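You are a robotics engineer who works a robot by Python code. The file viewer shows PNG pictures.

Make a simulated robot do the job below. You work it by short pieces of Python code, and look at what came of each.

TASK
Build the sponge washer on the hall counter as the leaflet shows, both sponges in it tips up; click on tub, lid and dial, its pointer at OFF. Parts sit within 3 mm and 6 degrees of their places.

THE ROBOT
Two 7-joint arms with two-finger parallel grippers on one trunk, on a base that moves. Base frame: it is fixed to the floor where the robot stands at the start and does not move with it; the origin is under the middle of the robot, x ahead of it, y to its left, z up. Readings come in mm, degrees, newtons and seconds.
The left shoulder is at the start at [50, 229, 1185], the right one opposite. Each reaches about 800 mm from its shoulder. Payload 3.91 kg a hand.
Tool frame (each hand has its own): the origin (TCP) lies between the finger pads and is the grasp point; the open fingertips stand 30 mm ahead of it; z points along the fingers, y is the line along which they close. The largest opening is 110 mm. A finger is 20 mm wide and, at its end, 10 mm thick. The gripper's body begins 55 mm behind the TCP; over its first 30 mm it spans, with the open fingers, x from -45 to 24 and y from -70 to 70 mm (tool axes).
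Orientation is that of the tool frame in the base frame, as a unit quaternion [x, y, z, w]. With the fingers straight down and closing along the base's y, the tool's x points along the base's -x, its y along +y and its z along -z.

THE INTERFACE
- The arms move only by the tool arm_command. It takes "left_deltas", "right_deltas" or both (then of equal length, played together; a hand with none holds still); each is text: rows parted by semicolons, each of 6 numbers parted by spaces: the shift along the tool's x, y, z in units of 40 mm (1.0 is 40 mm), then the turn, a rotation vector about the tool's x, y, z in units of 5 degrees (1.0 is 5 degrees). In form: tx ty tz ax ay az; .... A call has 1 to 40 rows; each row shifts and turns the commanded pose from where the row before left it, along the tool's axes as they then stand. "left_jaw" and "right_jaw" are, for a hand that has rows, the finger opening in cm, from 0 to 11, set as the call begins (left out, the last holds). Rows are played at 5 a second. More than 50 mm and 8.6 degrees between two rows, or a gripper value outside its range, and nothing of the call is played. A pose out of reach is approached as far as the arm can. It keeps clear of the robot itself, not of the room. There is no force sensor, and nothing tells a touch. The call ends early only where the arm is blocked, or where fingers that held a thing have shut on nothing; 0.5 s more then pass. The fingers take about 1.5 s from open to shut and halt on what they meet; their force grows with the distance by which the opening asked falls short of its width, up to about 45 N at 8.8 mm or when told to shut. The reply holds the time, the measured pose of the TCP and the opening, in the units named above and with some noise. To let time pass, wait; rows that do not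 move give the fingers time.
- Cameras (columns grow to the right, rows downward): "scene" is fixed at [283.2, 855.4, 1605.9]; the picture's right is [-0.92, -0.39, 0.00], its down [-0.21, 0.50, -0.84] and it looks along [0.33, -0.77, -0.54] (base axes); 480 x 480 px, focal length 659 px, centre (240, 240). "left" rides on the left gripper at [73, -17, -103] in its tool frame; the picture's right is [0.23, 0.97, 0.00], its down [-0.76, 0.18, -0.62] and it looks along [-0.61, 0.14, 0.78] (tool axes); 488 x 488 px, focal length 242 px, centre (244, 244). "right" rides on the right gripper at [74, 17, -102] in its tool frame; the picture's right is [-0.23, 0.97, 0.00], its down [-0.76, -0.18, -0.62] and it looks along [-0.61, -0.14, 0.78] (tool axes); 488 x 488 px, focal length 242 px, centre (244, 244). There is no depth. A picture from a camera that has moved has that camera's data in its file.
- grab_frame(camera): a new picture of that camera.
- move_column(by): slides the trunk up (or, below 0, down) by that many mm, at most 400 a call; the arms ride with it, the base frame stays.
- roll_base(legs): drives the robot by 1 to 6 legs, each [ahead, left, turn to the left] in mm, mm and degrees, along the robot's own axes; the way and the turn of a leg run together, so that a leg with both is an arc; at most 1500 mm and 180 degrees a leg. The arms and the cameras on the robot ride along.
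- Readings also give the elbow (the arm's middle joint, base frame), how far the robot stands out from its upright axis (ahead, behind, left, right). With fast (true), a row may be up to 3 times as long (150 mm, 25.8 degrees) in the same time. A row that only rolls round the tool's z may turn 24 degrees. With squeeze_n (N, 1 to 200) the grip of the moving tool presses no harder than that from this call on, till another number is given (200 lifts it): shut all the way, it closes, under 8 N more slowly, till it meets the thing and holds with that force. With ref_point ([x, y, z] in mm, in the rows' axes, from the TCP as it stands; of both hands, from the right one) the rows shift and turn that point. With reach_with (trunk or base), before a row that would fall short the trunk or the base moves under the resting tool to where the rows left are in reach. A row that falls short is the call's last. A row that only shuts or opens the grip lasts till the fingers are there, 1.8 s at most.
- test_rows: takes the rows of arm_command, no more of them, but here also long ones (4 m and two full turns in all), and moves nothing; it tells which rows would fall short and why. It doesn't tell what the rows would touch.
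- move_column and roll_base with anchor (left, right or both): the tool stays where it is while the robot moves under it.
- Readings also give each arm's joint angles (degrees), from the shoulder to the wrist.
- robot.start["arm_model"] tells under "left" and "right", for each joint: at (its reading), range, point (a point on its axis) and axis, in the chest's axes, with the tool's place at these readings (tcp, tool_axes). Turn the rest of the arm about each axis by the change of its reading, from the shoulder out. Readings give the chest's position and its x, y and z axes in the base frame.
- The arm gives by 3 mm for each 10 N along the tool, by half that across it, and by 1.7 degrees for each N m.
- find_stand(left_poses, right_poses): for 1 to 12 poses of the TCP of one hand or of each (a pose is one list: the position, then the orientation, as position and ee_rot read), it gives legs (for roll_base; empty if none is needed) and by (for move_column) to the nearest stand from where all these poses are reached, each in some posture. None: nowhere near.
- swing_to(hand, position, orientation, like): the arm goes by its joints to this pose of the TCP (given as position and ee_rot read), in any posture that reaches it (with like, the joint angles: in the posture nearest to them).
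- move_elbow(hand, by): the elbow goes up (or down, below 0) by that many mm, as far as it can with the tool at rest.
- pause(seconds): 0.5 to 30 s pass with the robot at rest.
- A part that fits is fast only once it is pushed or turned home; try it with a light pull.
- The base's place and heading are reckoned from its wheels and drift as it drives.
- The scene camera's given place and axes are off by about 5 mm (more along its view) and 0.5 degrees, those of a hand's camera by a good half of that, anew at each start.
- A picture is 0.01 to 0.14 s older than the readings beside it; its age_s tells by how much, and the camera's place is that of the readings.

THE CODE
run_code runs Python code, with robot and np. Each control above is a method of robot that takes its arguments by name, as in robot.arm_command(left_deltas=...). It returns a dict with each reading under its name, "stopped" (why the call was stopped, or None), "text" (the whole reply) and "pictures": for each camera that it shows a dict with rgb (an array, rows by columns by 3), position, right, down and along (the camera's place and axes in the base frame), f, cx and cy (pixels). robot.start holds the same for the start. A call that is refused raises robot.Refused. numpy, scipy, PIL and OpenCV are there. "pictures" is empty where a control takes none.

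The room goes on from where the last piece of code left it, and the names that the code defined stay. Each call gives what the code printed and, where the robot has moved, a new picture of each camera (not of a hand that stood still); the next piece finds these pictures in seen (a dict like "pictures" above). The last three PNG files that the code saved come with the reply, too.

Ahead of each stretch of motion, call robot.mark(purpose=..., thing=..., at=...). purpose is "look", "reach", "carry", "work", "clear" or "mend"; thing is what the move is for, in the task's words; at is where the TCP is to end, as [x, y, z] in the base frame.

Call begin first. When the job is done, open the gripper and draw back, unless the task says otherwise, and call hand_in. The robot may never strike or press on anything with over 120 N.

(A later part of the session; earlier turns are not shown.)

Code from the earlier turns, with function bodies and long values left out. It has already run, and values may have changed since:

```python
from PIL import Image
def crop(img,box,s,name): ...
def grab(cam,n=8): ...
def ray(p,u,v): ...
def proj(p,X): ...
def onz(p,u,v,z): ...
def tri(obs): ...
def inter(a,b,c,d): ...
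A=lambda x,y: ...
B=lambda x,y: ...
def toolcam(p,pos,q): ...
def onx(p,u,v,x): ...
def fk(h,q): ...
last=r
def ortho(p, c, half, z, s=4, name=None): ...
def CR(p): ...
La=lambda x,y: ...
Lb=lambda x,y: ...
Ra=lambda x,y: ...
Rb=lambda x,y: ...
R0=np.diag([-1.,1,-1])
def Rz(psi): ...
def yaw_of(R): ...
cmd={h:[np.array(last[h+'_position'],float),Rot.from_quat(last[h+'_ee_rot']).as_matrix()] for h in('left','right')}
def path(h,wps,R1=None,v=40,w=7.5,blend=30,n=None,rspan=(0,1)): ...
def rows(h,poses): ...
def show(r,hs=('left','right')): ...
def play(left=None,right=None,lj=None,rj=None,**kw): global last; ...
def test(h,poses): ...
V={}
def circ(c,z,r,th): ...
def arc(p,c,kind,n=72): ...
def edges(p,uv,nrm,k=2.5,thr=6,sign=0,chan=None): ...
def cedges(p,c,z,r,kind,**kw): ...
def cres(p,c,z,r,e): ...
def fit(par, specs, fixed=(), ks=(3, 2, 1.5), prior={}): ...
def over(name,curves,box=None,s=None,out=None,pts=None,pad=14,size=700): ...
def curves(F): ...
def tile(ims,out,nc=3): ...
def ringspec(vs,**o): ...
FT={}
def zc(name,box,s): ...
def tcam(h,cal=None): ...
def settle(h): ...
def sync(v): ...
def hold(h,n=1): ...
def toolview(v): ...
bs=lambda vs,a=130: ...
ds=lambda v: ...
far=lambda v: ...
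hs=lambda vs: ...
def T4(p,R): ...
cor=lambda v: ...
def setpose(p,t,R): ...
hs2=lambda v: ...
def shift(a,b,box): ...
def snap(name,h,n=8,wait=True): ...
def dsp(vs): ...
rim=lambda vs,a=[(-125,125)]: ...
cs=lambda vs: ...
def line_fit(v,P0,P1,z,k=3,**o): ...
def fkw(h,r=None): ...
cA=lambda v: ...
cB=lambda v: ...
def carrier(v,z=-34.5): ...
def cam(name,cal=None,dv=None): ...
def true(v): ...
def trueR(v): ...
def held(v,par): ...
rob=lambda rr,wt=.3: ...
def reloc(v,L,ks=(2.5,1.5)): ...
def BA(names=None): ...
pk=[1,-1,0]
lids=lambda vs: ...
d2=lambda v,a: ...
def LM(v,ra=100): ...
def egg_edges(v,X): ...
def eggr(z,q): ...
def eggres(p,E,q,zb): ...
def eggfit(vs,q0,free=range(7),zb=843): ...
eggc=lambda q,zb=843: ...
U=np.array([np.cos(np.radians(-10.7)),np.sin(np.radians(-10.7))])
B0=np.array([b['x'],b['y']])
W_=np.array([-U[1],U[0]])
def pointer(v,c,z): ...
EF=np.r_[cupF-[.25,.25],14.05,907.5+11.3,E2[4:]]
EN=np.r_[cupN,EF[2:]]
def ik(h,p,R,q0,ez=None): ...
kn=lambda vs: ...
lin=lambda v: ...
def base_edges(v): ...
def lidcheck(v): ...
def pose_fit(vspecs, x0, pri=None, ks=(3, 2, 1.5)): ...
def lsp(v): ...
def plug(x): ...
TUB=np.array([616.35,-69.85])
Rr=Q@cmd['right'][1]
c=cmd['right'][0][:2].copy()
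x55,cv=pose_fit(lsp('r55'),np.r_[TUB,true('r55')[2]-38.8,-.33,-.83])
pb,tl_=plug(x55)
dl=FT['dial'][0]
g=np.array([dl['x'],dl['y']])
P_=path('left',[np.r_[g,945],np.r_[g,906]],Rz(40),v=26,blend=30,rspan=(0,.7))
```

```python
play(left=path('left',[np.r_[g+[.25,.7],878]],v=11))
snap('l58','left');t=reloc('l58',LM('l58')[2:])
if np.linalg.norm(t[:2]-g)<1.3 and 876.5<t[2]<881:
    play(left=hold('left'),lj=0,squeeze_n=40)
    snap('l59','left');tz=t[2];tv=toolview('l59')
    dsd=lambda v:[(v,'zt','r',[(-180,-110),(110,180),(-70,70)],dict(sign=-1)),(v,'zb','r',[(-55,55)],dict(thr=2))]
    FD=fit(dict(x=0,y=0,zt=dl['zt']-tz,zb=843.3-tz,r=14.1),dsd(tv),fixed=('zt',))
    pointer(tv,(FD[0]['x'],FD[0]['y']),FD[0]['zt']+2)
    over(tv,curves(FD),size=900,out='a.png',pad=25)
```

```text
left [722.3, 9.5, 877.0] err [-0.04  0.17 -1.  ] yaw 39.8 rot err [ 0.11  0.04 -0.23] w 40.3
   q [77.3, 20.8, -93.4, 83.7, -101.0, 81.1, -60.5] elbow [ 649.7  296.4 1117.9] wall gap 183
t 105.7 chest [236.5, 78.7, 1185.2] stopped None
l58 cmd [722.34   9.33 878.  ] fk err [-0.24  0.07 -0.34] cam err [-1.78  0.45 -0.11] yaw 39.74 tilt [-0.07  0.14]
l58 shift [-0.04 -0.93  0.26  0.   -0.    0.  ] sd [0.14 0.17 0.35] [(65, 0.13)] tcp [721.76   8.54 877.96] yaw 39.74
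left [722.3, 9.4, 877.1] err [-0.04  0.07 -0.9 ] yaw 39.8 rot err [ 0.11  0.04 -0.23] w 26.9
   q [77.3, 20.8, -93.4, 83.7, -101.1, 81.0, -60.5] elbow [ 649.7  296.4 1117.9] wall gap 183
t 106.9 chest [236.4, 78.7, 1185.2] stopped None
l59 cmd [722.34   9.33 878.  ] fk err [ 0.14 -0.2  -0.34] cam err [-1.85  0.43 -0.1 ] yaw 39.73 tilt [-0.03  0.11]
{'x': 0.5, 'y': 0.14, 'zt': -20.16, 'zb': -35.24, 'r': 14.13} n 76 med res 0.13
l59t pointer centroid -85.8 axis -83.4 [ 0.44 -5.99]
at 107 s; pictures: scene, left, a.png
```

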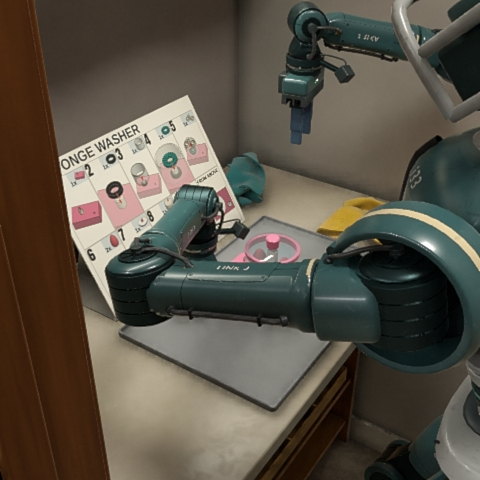

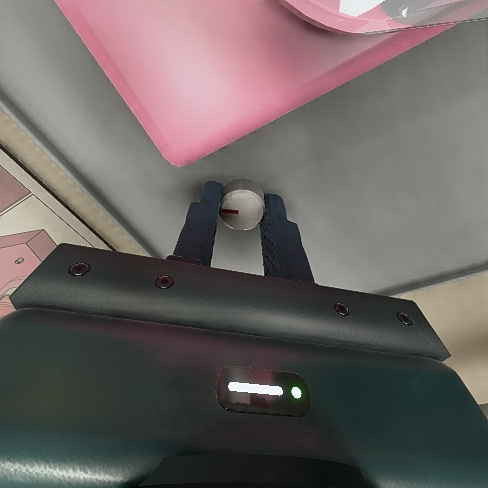

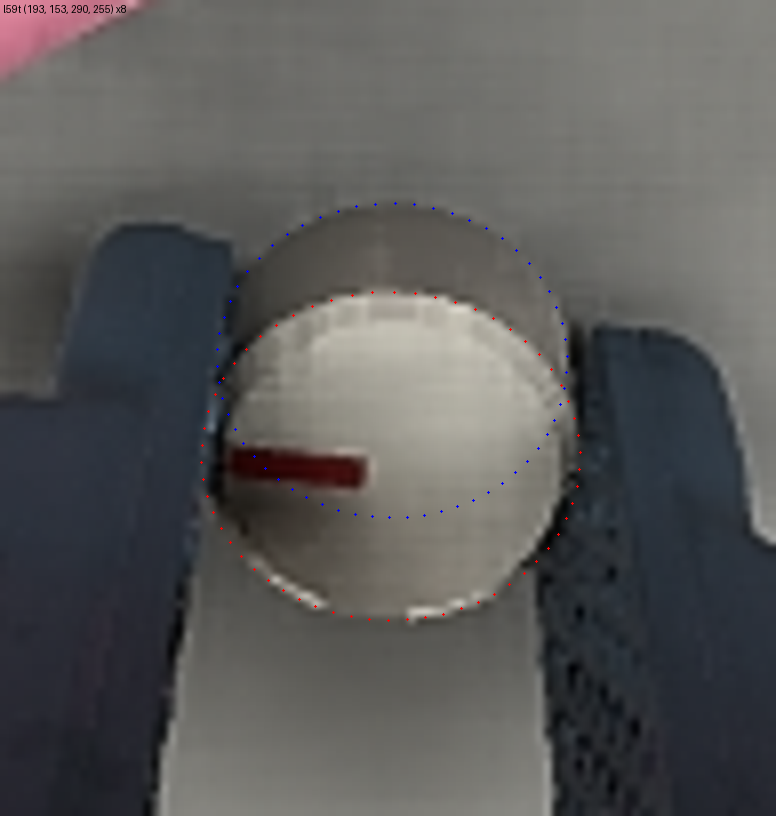

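```python
ps=lambda vs:[s for v in vs for s in[(v,'zt','rt','all',dict(sign=-1,thr=15)),(v,'zb','r',[(-60,60)],dict(sign=1,chan=[1,0,0],thr=6))]]
FP=fit(dict(x=686.4,y=-111.8,zt=893,rt=2.3,zb=885,r=3.2),ps(['l32','l33','r3','r2']),fixed=('zb',),ks=(2,1.5))
PIN=np.array([FP[0]['x'],FP[0]['y']]);DH=dict(x=.45,y=.12)
Rl=Rz(163.2);c=PIN-(Rl@R0)[:2,:2]@[DH['x'],DH['y']]
robot.mark(purpose='carry',thing='dial',at=[*c,921])
P_=path('left',[np.r_[cmd['left'][0][:2],950],[728,-70,976],np.r_[c,977]],Rl,v=24,w=12,blend=25,rspan=(.27,.9))
P_=path('left',[np.r_[cmd['left'][0][:2],950],[728,-70,976],np.r_[c,977]],Rl,v=24,w=8.4,blend=25,rspan=(.22,.95))
P_=[P_[i] for i in range(len(P_)) if i not in(0,2,4)]
for p_,R_ in P_:
    cp=p_+R_@[85,-19,-105]
    print(p_.round(),round(yaw_of(R_)),'to axis %.0f'%np.linalg.norm(p_[:2]-B0),'cam %.0f z %.0f'%(np.linalg.norm(cp[:2]-B0),cp[2]))
print(test('left',P_))
tile([over(v,curves(FP),size=400,pad=8) for v in['l32','l33','r3','r2']],'a.png',4)
```

```text
{'x': 686.1, 'y': -112.61, 'zt': 893.44, 'rt': 2.05, 'zb': 885.0, 'r': 3.23} n 358 med res 0.22
[722.   9. 886.] 40 to axis 133 cam 54 z 991
[722.   9. 906.] 40 to axis 133 cam 54 z 1011
[722.   9. 926.] 42 to axis 133 cam 57 z 1031
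[722.   8. 936.] 50 to axis 132 cam 67 z 1041
[723.   4. 945.] 59 to axis 130 cam 79 z 1050
[723.  -3. 952.] 67 to axis 126 cam 93 z 1057
[724. -12. 957.] 75 to axis 122 cam 108 z 1062
[725. -21. 960.] 83 to axis 119 cam 123 z 1065
[725. -31. 963.] 91 to axis 116 cam 138 z 1068
[726. -40. 966.] 100 to axis 114 cam 151 z 1071
[726. -50. 969.] 108 to axis 112 cam 164 z 1074
[726. -59. 972.] 116 to axis 110 cam 174 z 1077
[723. -68. 974.] 124 to axis 107 cam 180 z 1079
[719. -77. 976.] 132 to axis 103 cam 183 z 1081
[713. -85. 976.] 141 to axis 98 cam 183 z 1081
[706. -93. 977.] 149 to axis 93 cam 180 z 1082
[ 699. -100.  977.] 157 to axis 88 cam 175 z 1082
[ 692. -107.  977.] 163 to axis 84 cam 168 z 1082
[ 688. -111.  977.] 163 to axis 83 cam 166 z 1082
[ 687. -113.  977.] 163 to axis 82 cam 165 z 1082
every row is in reach
at 107 s; pictures: scene, a.png
```

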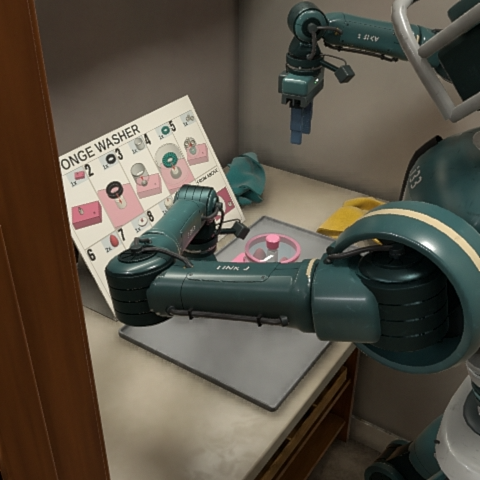

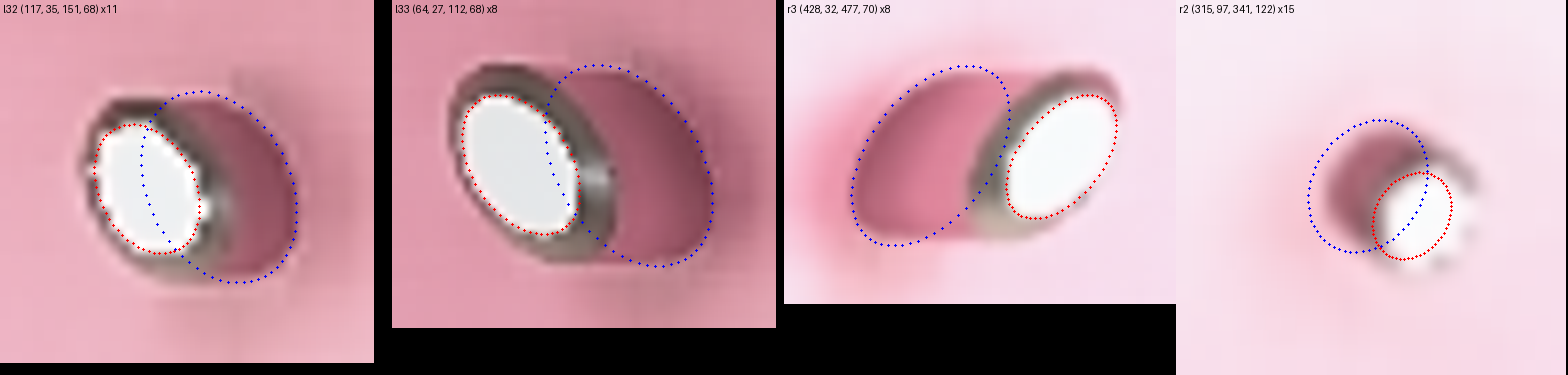

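```python
play(left=P_)
snap('l60','left');snap('r60','right',wait=False)
tv=toolview('l60')
FD2=fit(FD[0],[(tv,'zt','r',[(-180,-120),(120,180)],dict(sign=1,chan=pk)),(tv,'zb','r',[(-55,55)],dict(sign=1,chan=pk))],fixed=('zt','zb','r'))
FP2=fit(FP[0],[('l60','zt','rt','all',dict(sign=-1,thr=8))],fixed=('zt','zb','r'),ks=(2.5,1.5))
H=held('l60',DH)
tile([over('l60',curves(FP2)+[H(-20.2,14.13),H(-35,14.13)],size=800,pad=30),over('l60',curves(FP)+curves(FP2),size=500,pad=8)],'a.png')
```

```text
left [685.8, -112.9, 976.6] err [-0.77 -0.28 -0.4 ] yaw 163.0 rot err [ 0.1  -0.13 -0.22] w 26.8
   q [84.1, -0.1, -84.9, 69.4, -97.3, 92.7, 67.6] elbow [ 636.   183.8 1153.8] wall gap 296
t 111.2 chest [236.4, 78.7, 1185.2] stopped None
l60 cmd [ 686.57 -112.62  977.  ] fk err [-0.28 -0.41 -0.5 ] cam err [-0.08  1.35 -0.34] yaw 162.96 tilt [0.05 0.07]
r60 cmd [ 640. -285. 1110.] fk err [ 0.9  -0.25 -0.63] cam err [ 0.22 -0.62  0.29] yaw -0.28 tilt [0.13 0.15]
{'x': 0.44, 'y': 0.19, 'zt': -20.16, 'zb': -35.24, 'r': 14.13} n 32 med res 0.11
{'x': 684.31, 'y': -112.29, 'zt': 893.44, 'rt': 2.19, 'zb': 885.0, 'r': 3.23} n 75 med res 0.10
at 111 s; pictures: scene, left, a.png
```

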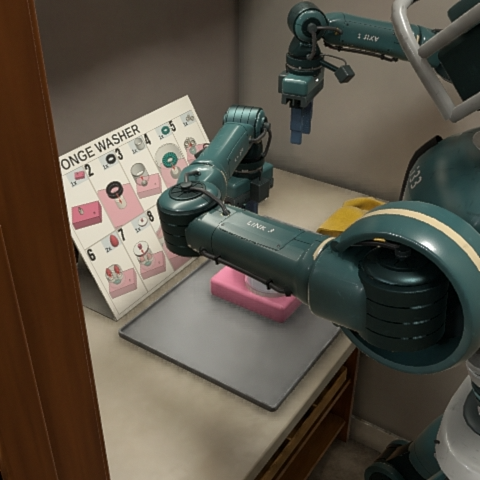

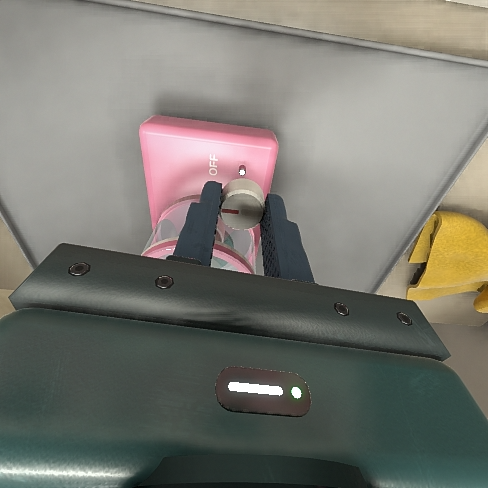

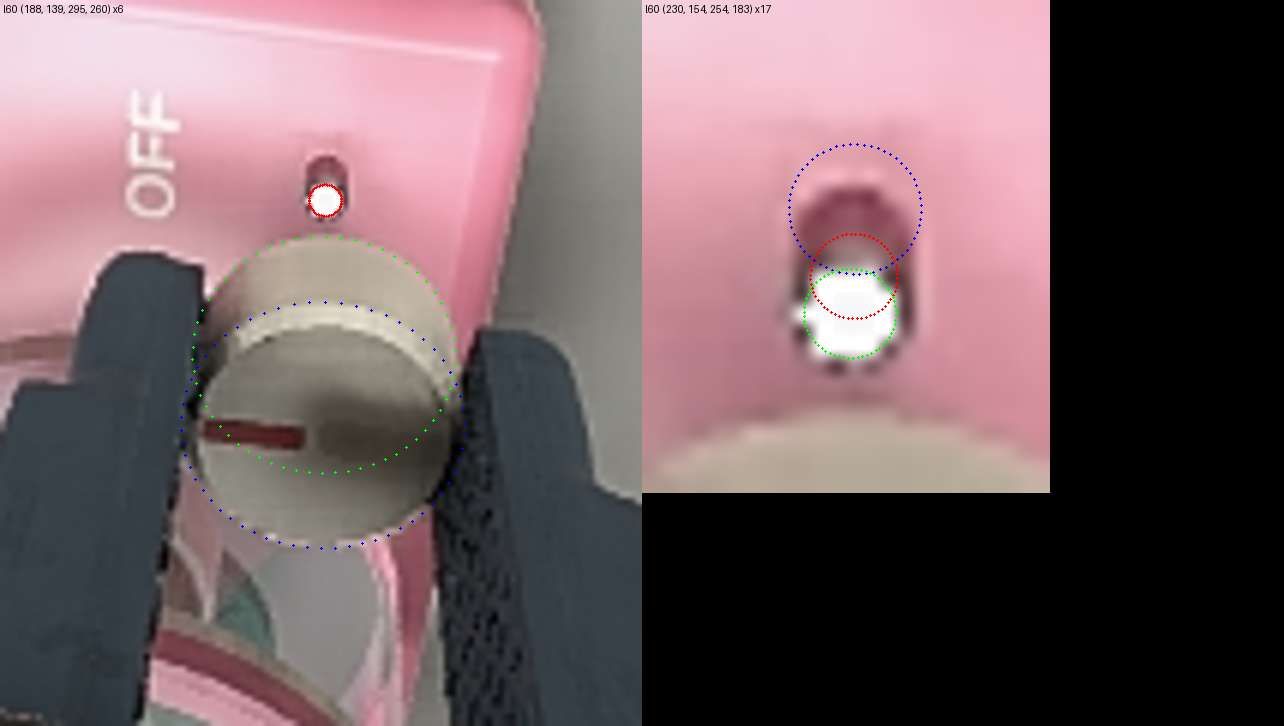

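```python
PINv=np.array([FP2[0]['x'],FP2[0]['y']]);dc=H(-35,1).mean(0);print(dc,PINv)
c=c+(PINv-dc[:2])
play(left=[(np.r_[c,z],Rl) for z in(973,963,951,941,935,932)])
snap('l61','left');snap('r61','right',wait=False)
Bv=B0+PINv-PIN
def base3(v):
    # tangent rays to the rounded edges (radius 5): offset of each edge's centre line
    out=[];p=cam(v)
    for a,b_,n,z,sg in[((103,-42),(103,42),U,848,1),((78,-55.5),(95,-55.5),W_,880,-1),((25,55.5),(92,55.5),W_,880,1)]:
        X=line_fit(v,Bv+a[0]*U+a[1]*W_,Bv+b_[0]*U+b_[1]*W_,z,k=4,chan=[1,-1,0]);s=(X[:,:2].mean(0)-Bv)@n
        th=np.arctan(((p['position'][:2]-Bv)@n-s)/(p['position'][2]-z));out.append(s-sg*5*(1/np.cos(th)-1))
    return np.array(out)
e60,e61=base3('l60'),base3('l61');print(e60,e61,e61-e60)
oc=PINv+24*W_+6*U
tile([Image.fromarray(ortho(cam(v),oc,16,885.2,s=14)) for v in('l60','l61')],'b.png')
H=held('l61',DH);print('dial',H(-35,1).mean(0),'pin',PINv)
over('l61',curves(FP2)+[H(-20.2,14.13),H(-35,14.13)],box=(100,110,340,290),s=5,out='a.png');
```

```text
[ 685.89 -112.62  941.53] [ 684.31 -112.29]
left [683.5, -111.6, 932.4] err [-1.49  0.7   0.4 ] yaw 162.9 rot err [ 0.1  -0.13 -0.34] w 26.8
   q [80.2, -0.1, -87.7, 68.8, -100.0, 88.6, 67.4] elbow [ 636.1  181.5 1131.8] wall gap 298
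t 112.7 chest [236.4, 78.7, 1185.2] stopped None
l61 cmd [ 684.99 -112.3   932.  ] fk err [-0.23  0.09  0.36] cam err [-0.04  1.87  1.27] yaw 162.85 tilt [0.03 0.04]
r61 cmd [ 640. -285. 1110.] fk err [ 0.9  -0.25 -0.63] cam err [ 0.23 -0.72  0.29] yaw -0.28 tilt [0.13 0.15]
l60 angle 79.17 n 40 [ 705.48 -129.63  848.  ] [721.26 -47.13 848.  ]
l60 angle -10.50 n 40 [ 680.6  -139.37  880.  ] [ 697.31 -142.47  880.  ]
l60 angle -10.68 n 40 [649.05 -20.9  880.  ] [714.89 -33.31 880.  ]
l61 angle 79.17 n 40 [ 705.64 -129.67  848.  ] [721.42 -47.16 848.  ]
l61 angle -10.58 n 40 [ 680.71 -138.8   880.  ] [ 697.42 -141.92  880.  ]
l61 angle -10.66 n 40 [649.19 -20.16 880.  ] [715.03 -32.56 880.  ]
[100.61 -56.08  54.05] [100.73 -55.47  54.59] [0.12 0.61 0.54]
dial [ 684.35 -111.81  897.54] pin [ 684.31 -112.29]
at 113 s; pictures: scene, left, b.png, a.png
```

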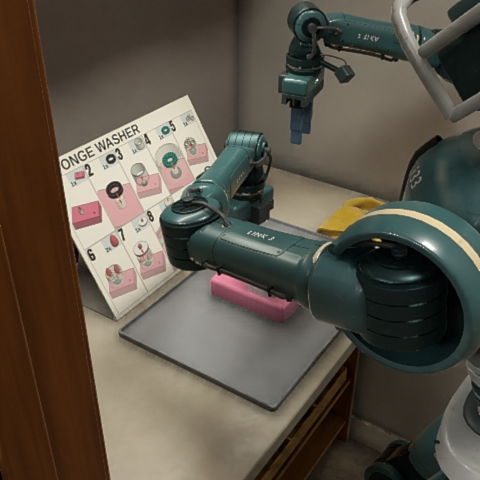

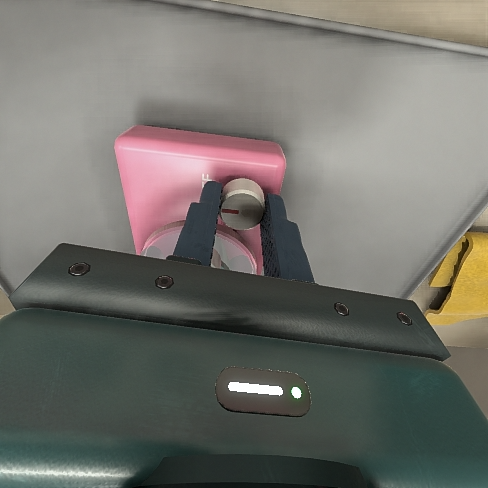

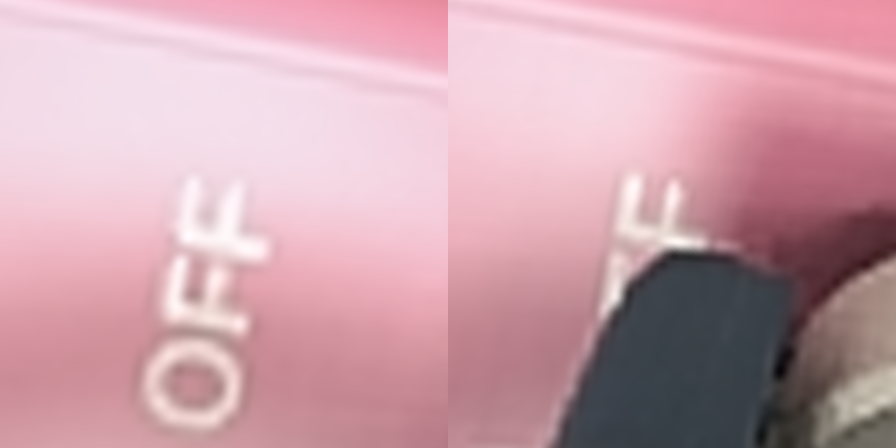

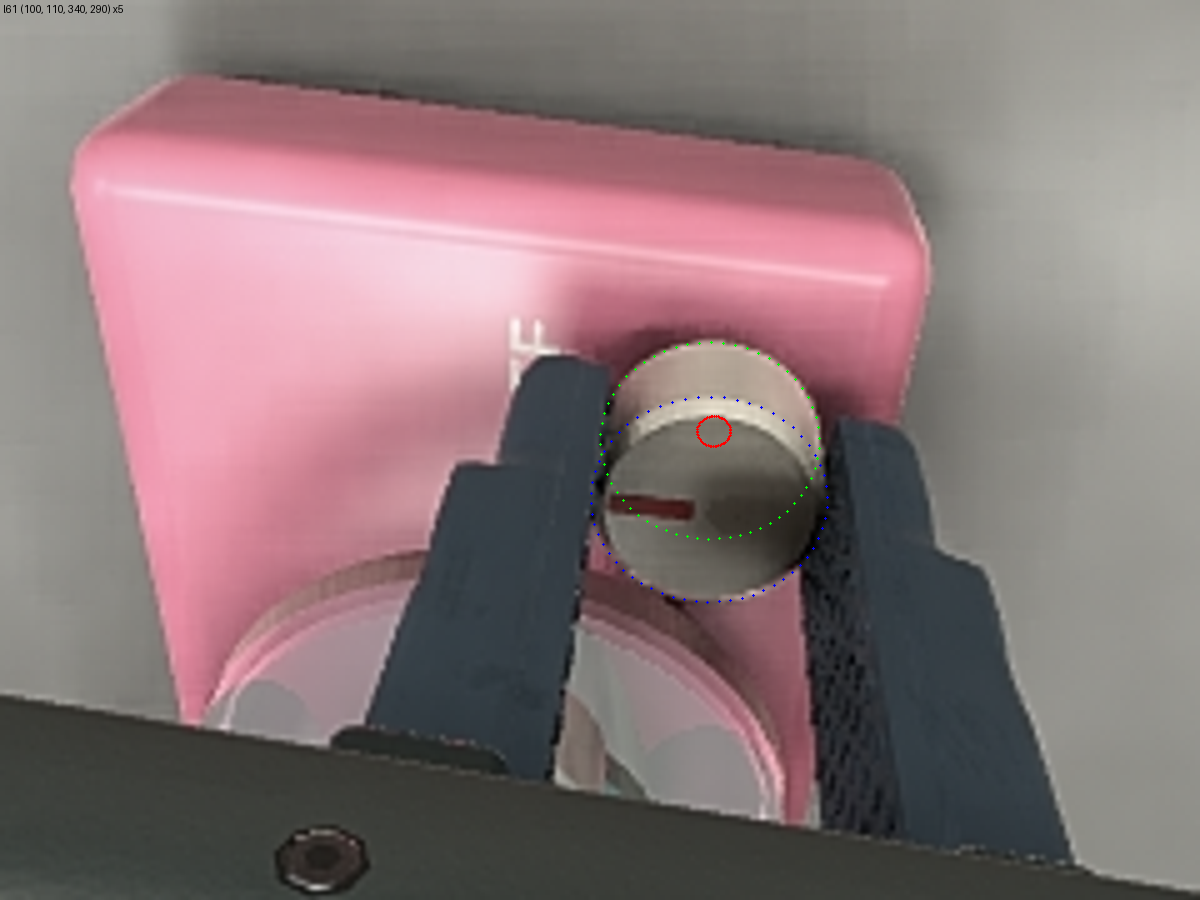

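```python
c=c+[.2,0]
play(left=[(np.r_[c,z],Rl) for z in(930,927.5,925,923.5)])
snap('l62','left')
print('z',true('l62')[2],last['left_position'][2],'slip',shift('l61','l62',(222,204,250,220)))
if (true('l62')[2]+last['left_position'][2])/2<925.5:
    robot.mark(purpose='work',thing='dial',at=[*c,920.5])
    play(left=[(np.r_[c,z],Rl) for z in(920.5,917,913.8,913.8)])
    snap('l63','left');print('z',true('l63')[2],last['left_position'][2],'slip',shift('l61','l63',(222,204,250,220)))
    print(base3('l63')-e60)
    tile([zc(v,(180,130,310,270),5) for v in('l62','l63')],'a.png')
```

```text
left [685.3, -112.1, 923.2] err [ 0.11  0.2  -0.3 ] yaw 162.9 rot err [-0.02 -0.11 -0.34] w 26.8
   q [79.5, -0.2, -88.2, 68.3, -100.5, 87.9, 67.1] elbow [ 632.7  181.7 1133.1] wall gap 299
t 113.8 chest [236.4, 78.7, 1185.1] stopped None
l62 cmd [ 685.19 -112.3   923.5 ] fk err [0.27 0.48 0.66] cam err [1.09 1.07 0.65] yaw 162.89 tilt [0.05 0.05]
z 924.154553394029 923.2 slip (array([-0.29,  0.12], dtype=float32), 0.913)
left [683.7, -113.4, 919.4] err [-1.49 -1.1   5.6 ] yaw 162.9 rot err [-0.02 -0.11 -0.34] w 26.8
   q [79.0, -0.4, -88.5, 67.9, -100.7, 87.4, 66.8] elbow [ 634.4  184.2 1127.2] wall gap 296
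t 114.7 chest [236.3, 80.9, 1184.1] stopped None
l63 cmd [ 685.19 -112.3   913.8 ] fk err [-0.48 -0.21  4.4 ] cam err [-0.35  0.33  5.96] yaw 162.83 tilt [0.04 0.02]
z 918.5074985931287 919.4 slip (array([-1.22,  0.03], dtype=float32), 0.863)
l63 angle 79.22 n 40 [ 706.03 -129.74  848.  ] [721.73 -47.22 848.  ]
l63 angle -10.60 n 38 [ 680.65 -139.11  880.  ] [ 697.36 -142.24  880.  ]
l63 angle -10.69 n 40 [648.92 -21.58 880.  ] [714.75 -34.01 880.  ]
[ 0.45  0.32 -1.01]
at 115 s; pictures: scene, left, a.png
```

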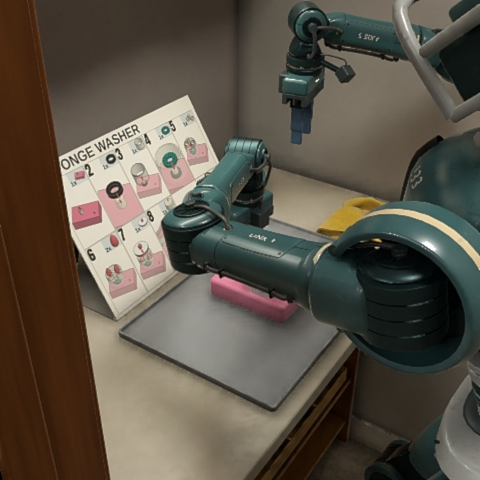

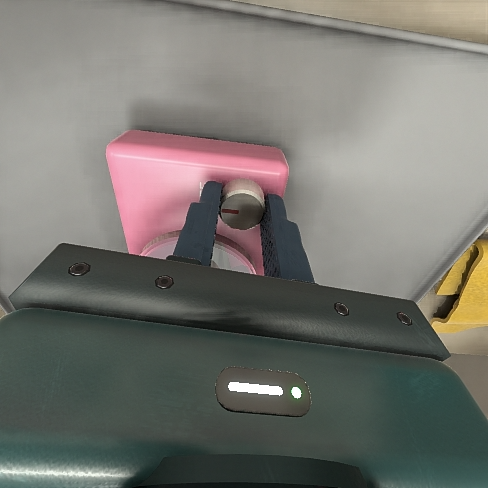

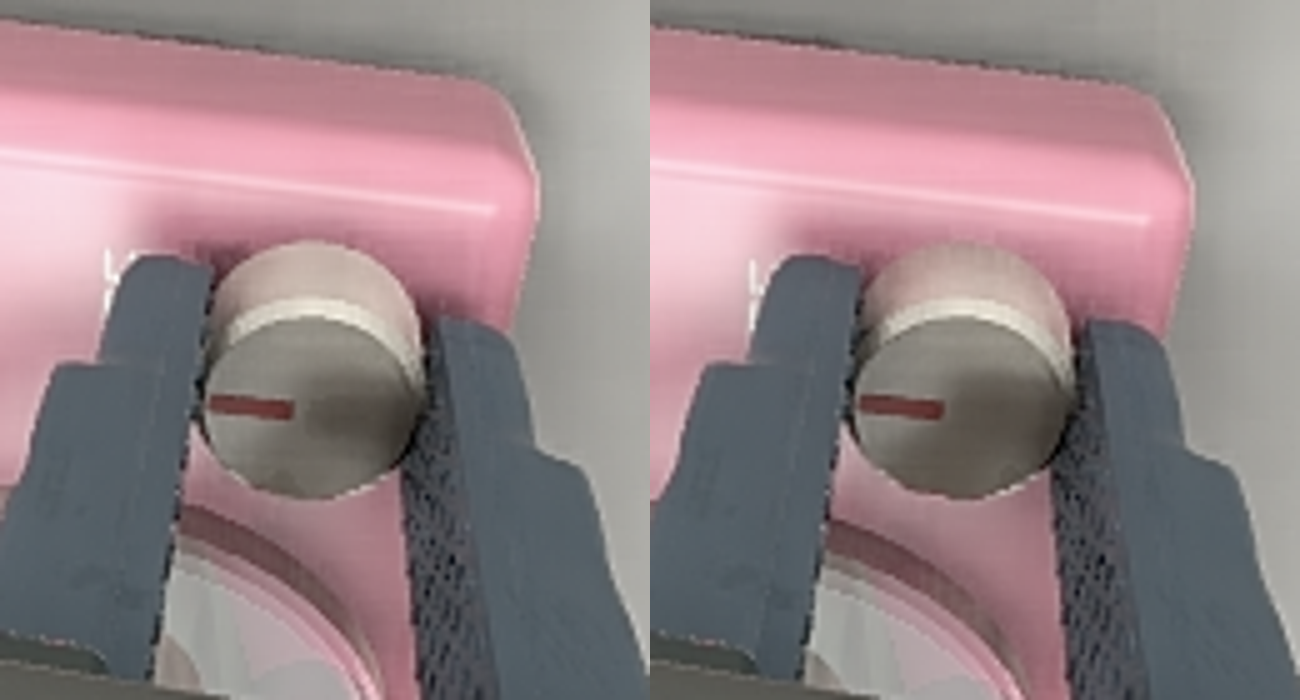

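```python
play(left=[(np.r_[c,z],Rl) for z in(917.5,920.5,922.7)])
snap('l64','left');print('z',true('l64')[2],last['left_position'][2])
for a,b_ in[('l62','l63'),('l63','l64')]:print(a,b_,'left corner',shift(a,b_,(98,125,135,165)),'right corner',shift(a,b_,(268,140,296,178)),'tub',shift(a,b_,(140,228,175,252)))
tile([zc(v,(180,130,310,270),5) for v in('l63','l64')],'a.png')
```

```text
left [684.2, -112.4, 920.2] err [-0.99 -0.1  -2.5 ] yaw 162.9 rot err [ 0.08 -0.24 -0.34] w 26.8
   q [79.2, -0.1, -88.5, 68.5, -100.7, 87.5, 67.3] elbow [ 635.6  182.9 1125.3] wall gap 297
t 115.7 chest [237.9, 78.8, 1183.9] stopped None
l64 cmd [ 685.19 -112.3   922.7 ] fk err [-0.6   0.93 -2.81] cam err [-1.67  0.83 -1.25] yaw 162.90 tilt [0.13 0.09]
z 920.2001981078938 920.2
l62 l63 left corner (array([-3.62,  1.64], dtype=float32), 0.996) right corner (array([0.6 , 1.44], dtype=float32), 0.933) tub (array([-1.12,  2.91], dtype=float32), 0.948)
l63 l64 left corner (array([ 0.22, -0.05], dtype=float32), 0.977) right corner (array([ 0.16, -0.14], dtype=float32), 0.985) tub (array([-0.  , -0.23], dtype=float32), 0.847)
at 116 s; pictures: scene, a.png
```

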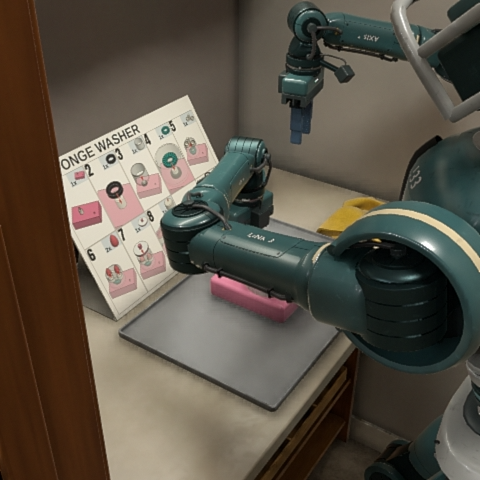

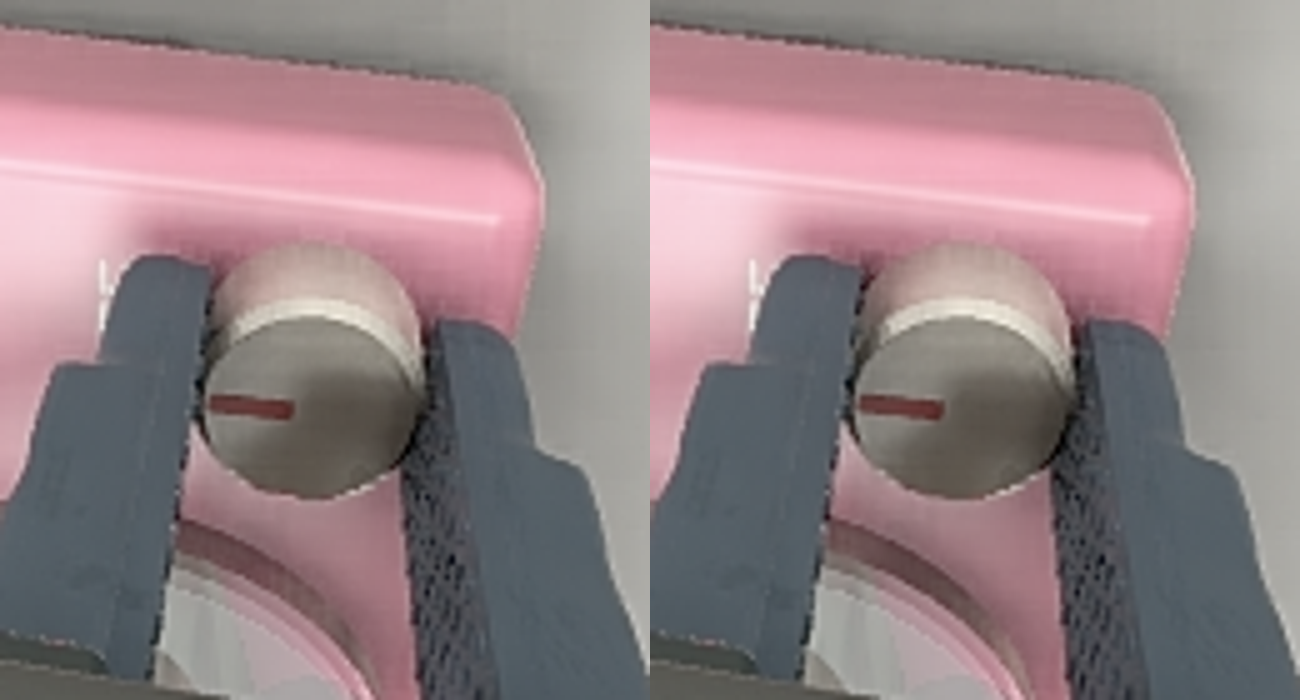

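```python
robot.mark(purpose='clear',thing='dial',at=[660,-20,1090])
play(left=hold('left'),lj=40)
P_=path('left',[np.r_[c,1035],[660,-20,1090]],v=34,blend=35)
print(test('left',P_))
play(left=P_)
snap('l65','left',n=12);snap('r65','right',n=12,wait=False);snap('s65','scene',wait=False)
FDf=fit(dict(x=685.5,y=-112.3,zt=899.7,r=14.13),[('l65','zt','r','all',dict(sign=1,chan=pk))],fixed=('zt',))
pointer('l65',(FDf[0]['x'],FDf[0]['y']),901.7)
FDr=fit(dict(x=686.2,y=-112.3,zt=899.7,r=14.13),[('r65','zt','r','far',dict(sign=1,chan=pk))],fixed=('zt','r'))
pointer('r65',(FDr[0]['x'],FDr[0]['y']),901.7)
x65,cv=pose_fit(lsp('l65'),np.r_[TUB-[1,0],956,0,0])
over('l65',curves(FDf)+cv+eggc(EF-[1.2,0,0,0,0,0,0],907.5)[2:]+eggc(EN-[1.2,0,0,0,0,0,0],907.5)[2:],size=1000,out='a.png',pad=22)
crop(V['r65']['rgb'],(335,0,488,160),6,'b.png')
```

```text
left [683.4, -112.4, 921.8] err [-1.79 -0.1  -0.9 ] yaw 163.0 rot err [ 0.08 -0.24 -0.22] w 39.6
   q [79.4, -0.2, -88.4, 68.6, -100.7, 87.7, 67.4] elbow [ 634.8  185.4 1130.9] wall gap 295
t 116.6 chest [237.6, 79.0, 1184.1] stopped None
every row is in reach
left [659.0, -18.9, 1088.2] err [-1.   1.1 -1.8] yaw 163.0 rot err [-0.03 -0.23 -0.22] w 39.6
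   q [96.6, 17.2, -81.3, 93.7, -83.1, 100.1, 76.2] elbow [ 652.2  276.  1222.5] wall gap 202
t 118.8 chest [237.4, 79.3, 1184.8] stopped None
l65 cmd [ 660.  -20. 1090.] fk err [-0.8  -0.   -2.03] cam err [-2.34  0.96 -1.56] yaw 162.95 tilt [ 0.18 -0.04]
r65 cmd [ 640. -285. 1110.] fk err [ 1.22 -0.32 -1.59] cam err [ 1.13  0.5  -1.25] yaw -0.27 tilt [0.05 0.18]
{'x': 685.57, 'y': -111.75, 'zt': 899.7, 'r': 14.01} n 75 med res 0.13
l65 pointer centroid 81.5 axis 75.1 [1.02 6.79]
{'x': 686.93, 'y': -112.07, 'zt': 899.7, 'r': 14.13} n 25 med res 0.13
r65 pointer centroid 84.2 axis 75.7 [0.69 6.82]
l65 [615.17 -69.99 956.76   0.23   0.8 ] 199 0.13
at 119 s; pictures: scene, left, a.png, b.png
```

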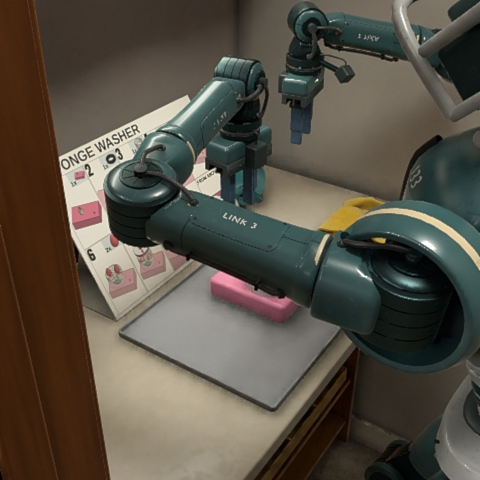

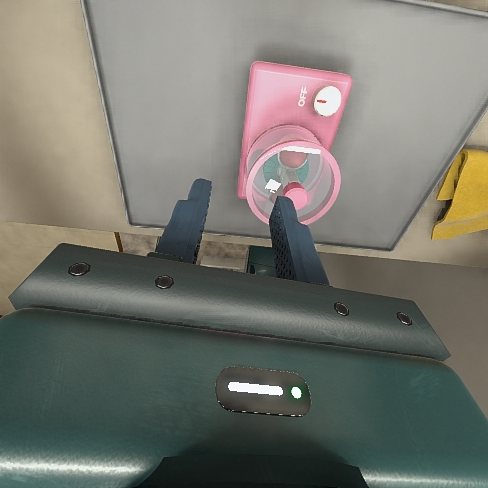

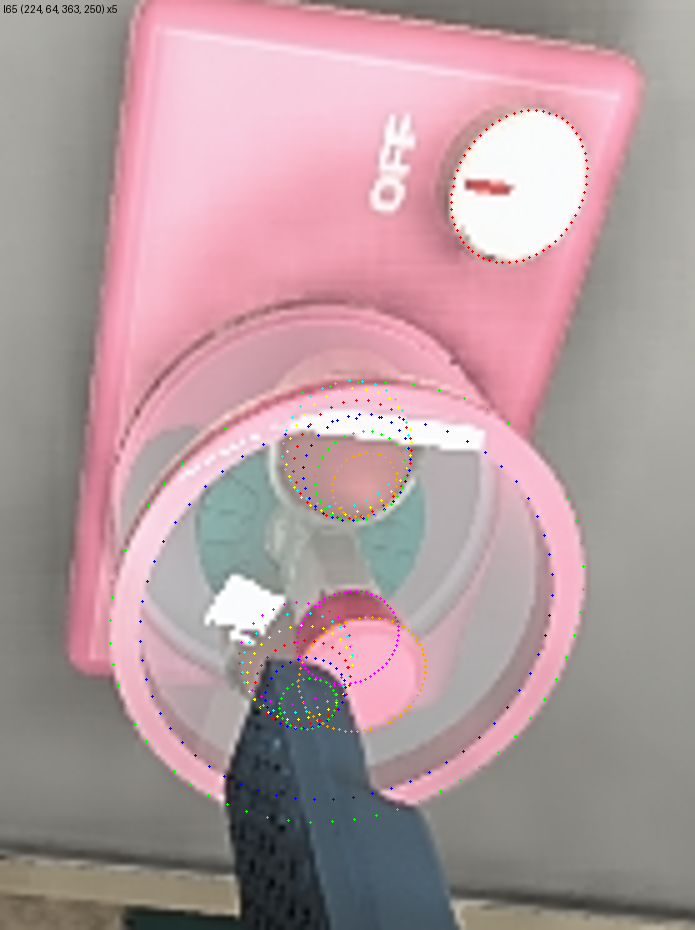

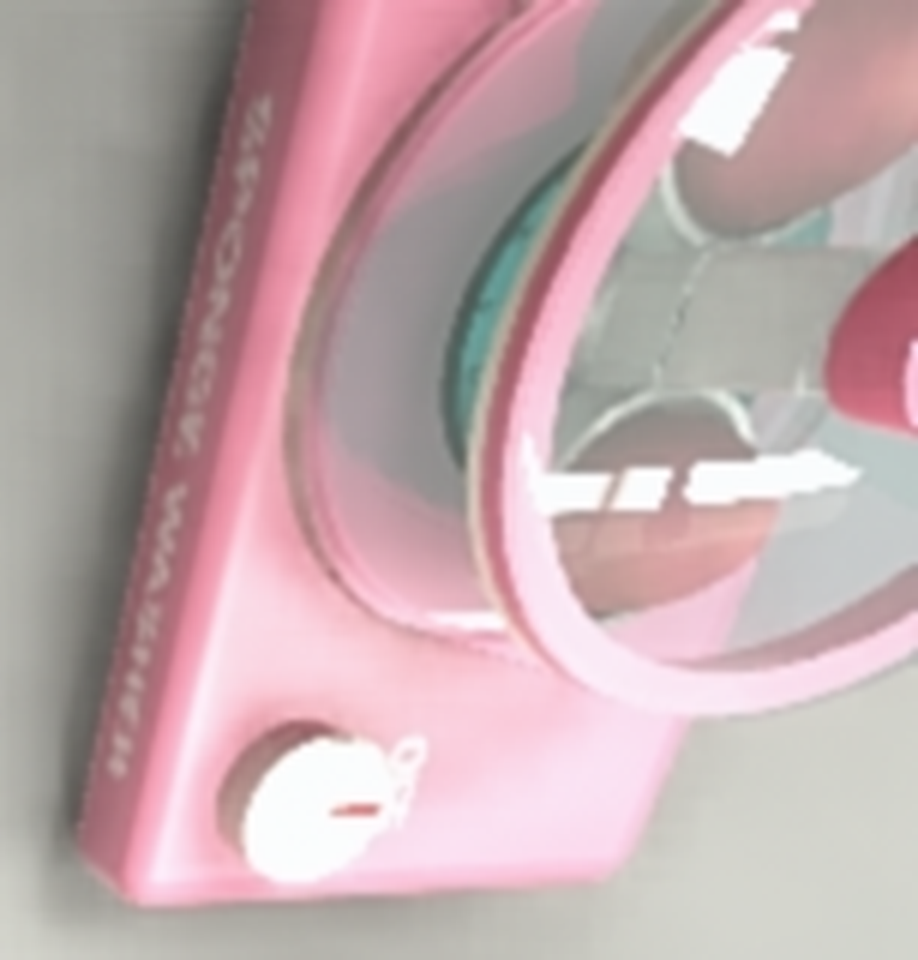

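```python
dl=FT['dial'][0]
for dz in(1.2,1.6):
    print('dz',dz)
    for v in['l16','l33','l57','r6','r9','l27']:
        F_=fit(dl,ds(v),fixed=('zt',))[0];pointer(v,(F_['x'],F_['y']),dl['zt']+dz)
    pointer('l65',(FDf[0]['x'],FDf[0]['y']),899.7+dz);pointer('r65',(FDr[0]['x'],FDr[0]['y']),899.7+dz)
hh=held('l64',DH)(-20.2,1).mean(0);pointer('l64',hh[:2],hh[2]+1.4)
over('r65',eggc(EF+[.7,.3,0,0,0,0,0],907.5)[3:]+eggc(EN+[.7,.3,0,0,0,0,0],907.5)[3:],box=(400,0,488,125),s=8,out='a.png')
tile([Image.fromarray(ortho(cam('l65'),(FDf[0]['x']+2,FDf[0]['y']+10),30,z,s=9)) for z in(885.2,901.1)],'b.png')
```

```text
dz 1.2
{'x': 722.05, 'y': 8.62, 'zt': 857.8, 'r': 14.02} n 75 med res 0.12
l16 pointer centroid -44.6 axis -44.2 [ 5.28 -5.21]
{'x': 722.08, 'y': 8.63, 'zt': 857.8, 'r': 14.11} n 72 med res 0.12
l33 pointer centroid -41.0 axis -44.2 [ 5.23 -4.54]
{'x': 722.09, 'y': 8.62, 'zt': 857.8, 'r': 14.07} n 74 med res 0.13
l57 pointer centroid -40.8 axis -44.2 [ 5.25 -4.53]
{'x': 722.1, 'y': 8.66, 'zt': 857.8, 'r': 14.24} n 75 med res 0.12
r6 pointer centroid -41.7 axis -44.4 [ 5.47 -4.87]
{'x': 722.2, 'y': 8.74, 'zt': 857.8, 'r': 14.33} n 75 med res 0.12
r9 pointer centroid -42.5 axis -41.1 [ 5.3  -4.86]
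{'x': 722.04, 'y': 8.49, 'zt': 857.8, 'r': 14.11} n 75 med res 0.13
l27 pointer centroid -42.1 axis -44.4 [ 5.28 -4.77]
l65 pointer centroid 81.7 axis 78.9 [0.99 6.79]
r65 pointer centroid 82.1 axis 75.6 [1.   7.23]
dz 1.6
{'x': 722.05, 'y': 8.62, 'zt': 857.8, 'r': 14.02} n 75 med res 0.12
l16 pointer centroid -44.1 axis -44.2 [ 5.15 -4.99]
{'x': 722.08, 'y': 8.63, 'zt': 857.8, 'r': 14.11} n 72 med res 0.12
l33 pointer centroid -43.0 axis -44.2 [ 5.09 -4.75]
{'x': 722.09, 'y': 8.62, 'zt': 857.8, 'r': 14.07} n 74 med res 0.13
l57 pointer centroid -42.4 axis -44.2 [ 5.12 -4.67]
{'x': 722.1, 'y': 8.66, 'zt': 857.8, 'r': 14.24} n 75 med res 0.12
r6 pointer centroid -44.0 axis -44.4 [ 5.16 -4.99]
{'x': 722.2, 'y': 8.74, 'zt': 857.8, 'r': 14.33} n 75 med res 0.12
r9 pointer centroid -45.1 axis -41.2 [ 5.13 -5.15]
{'x': 722.04, 'y': 8.49, 'zt': 857.8, 'r': 14.11} n 75 med res 0.13
l27 pointer centroid -44.5 axis -44.4 [ 4.98 -4.89]
l65 pointer centroid 81.5 axis 77.2 [1.03 6.85]
r65 pointer centroid 83.2 axis 75.6 [0.84 7.02]
l64 pointer centroid 96.7 axis 25.6 [-0.67  5.69]
at 119 s; pictures: a.png, b.png
```

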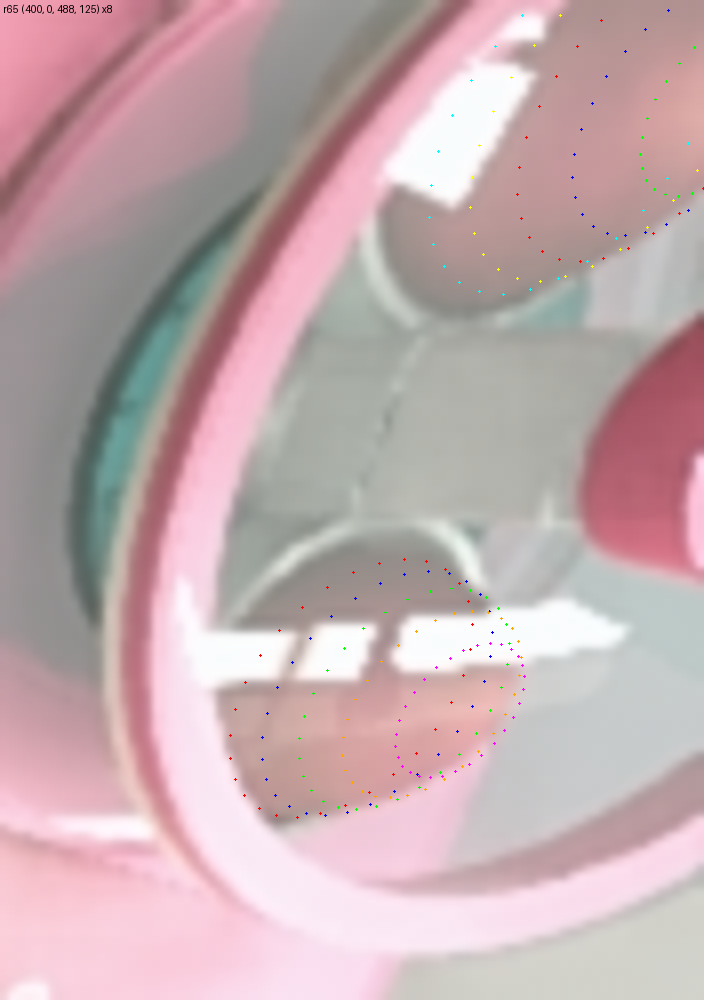

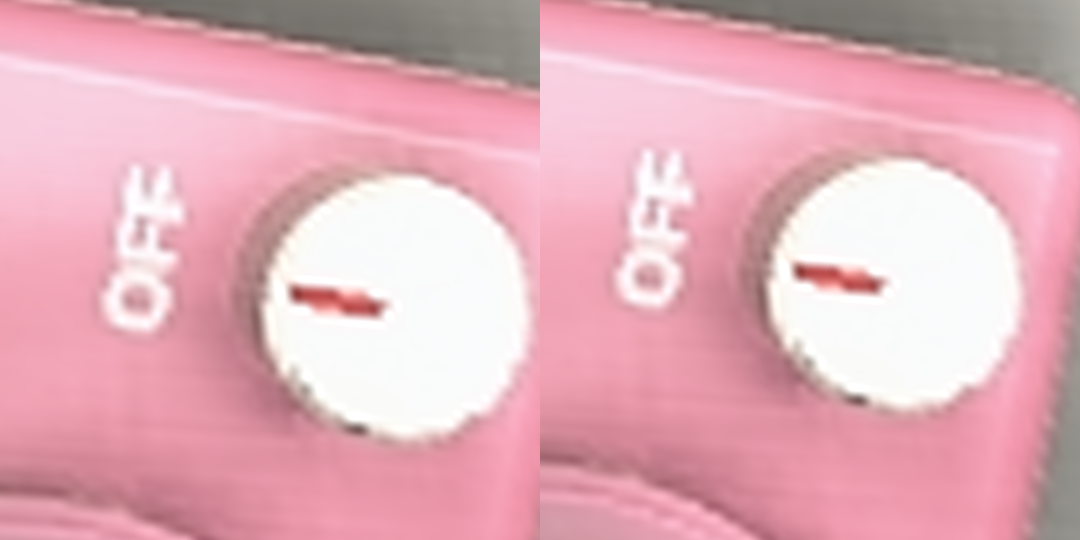

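Request:
hand_in()

```text
Handed in.
```

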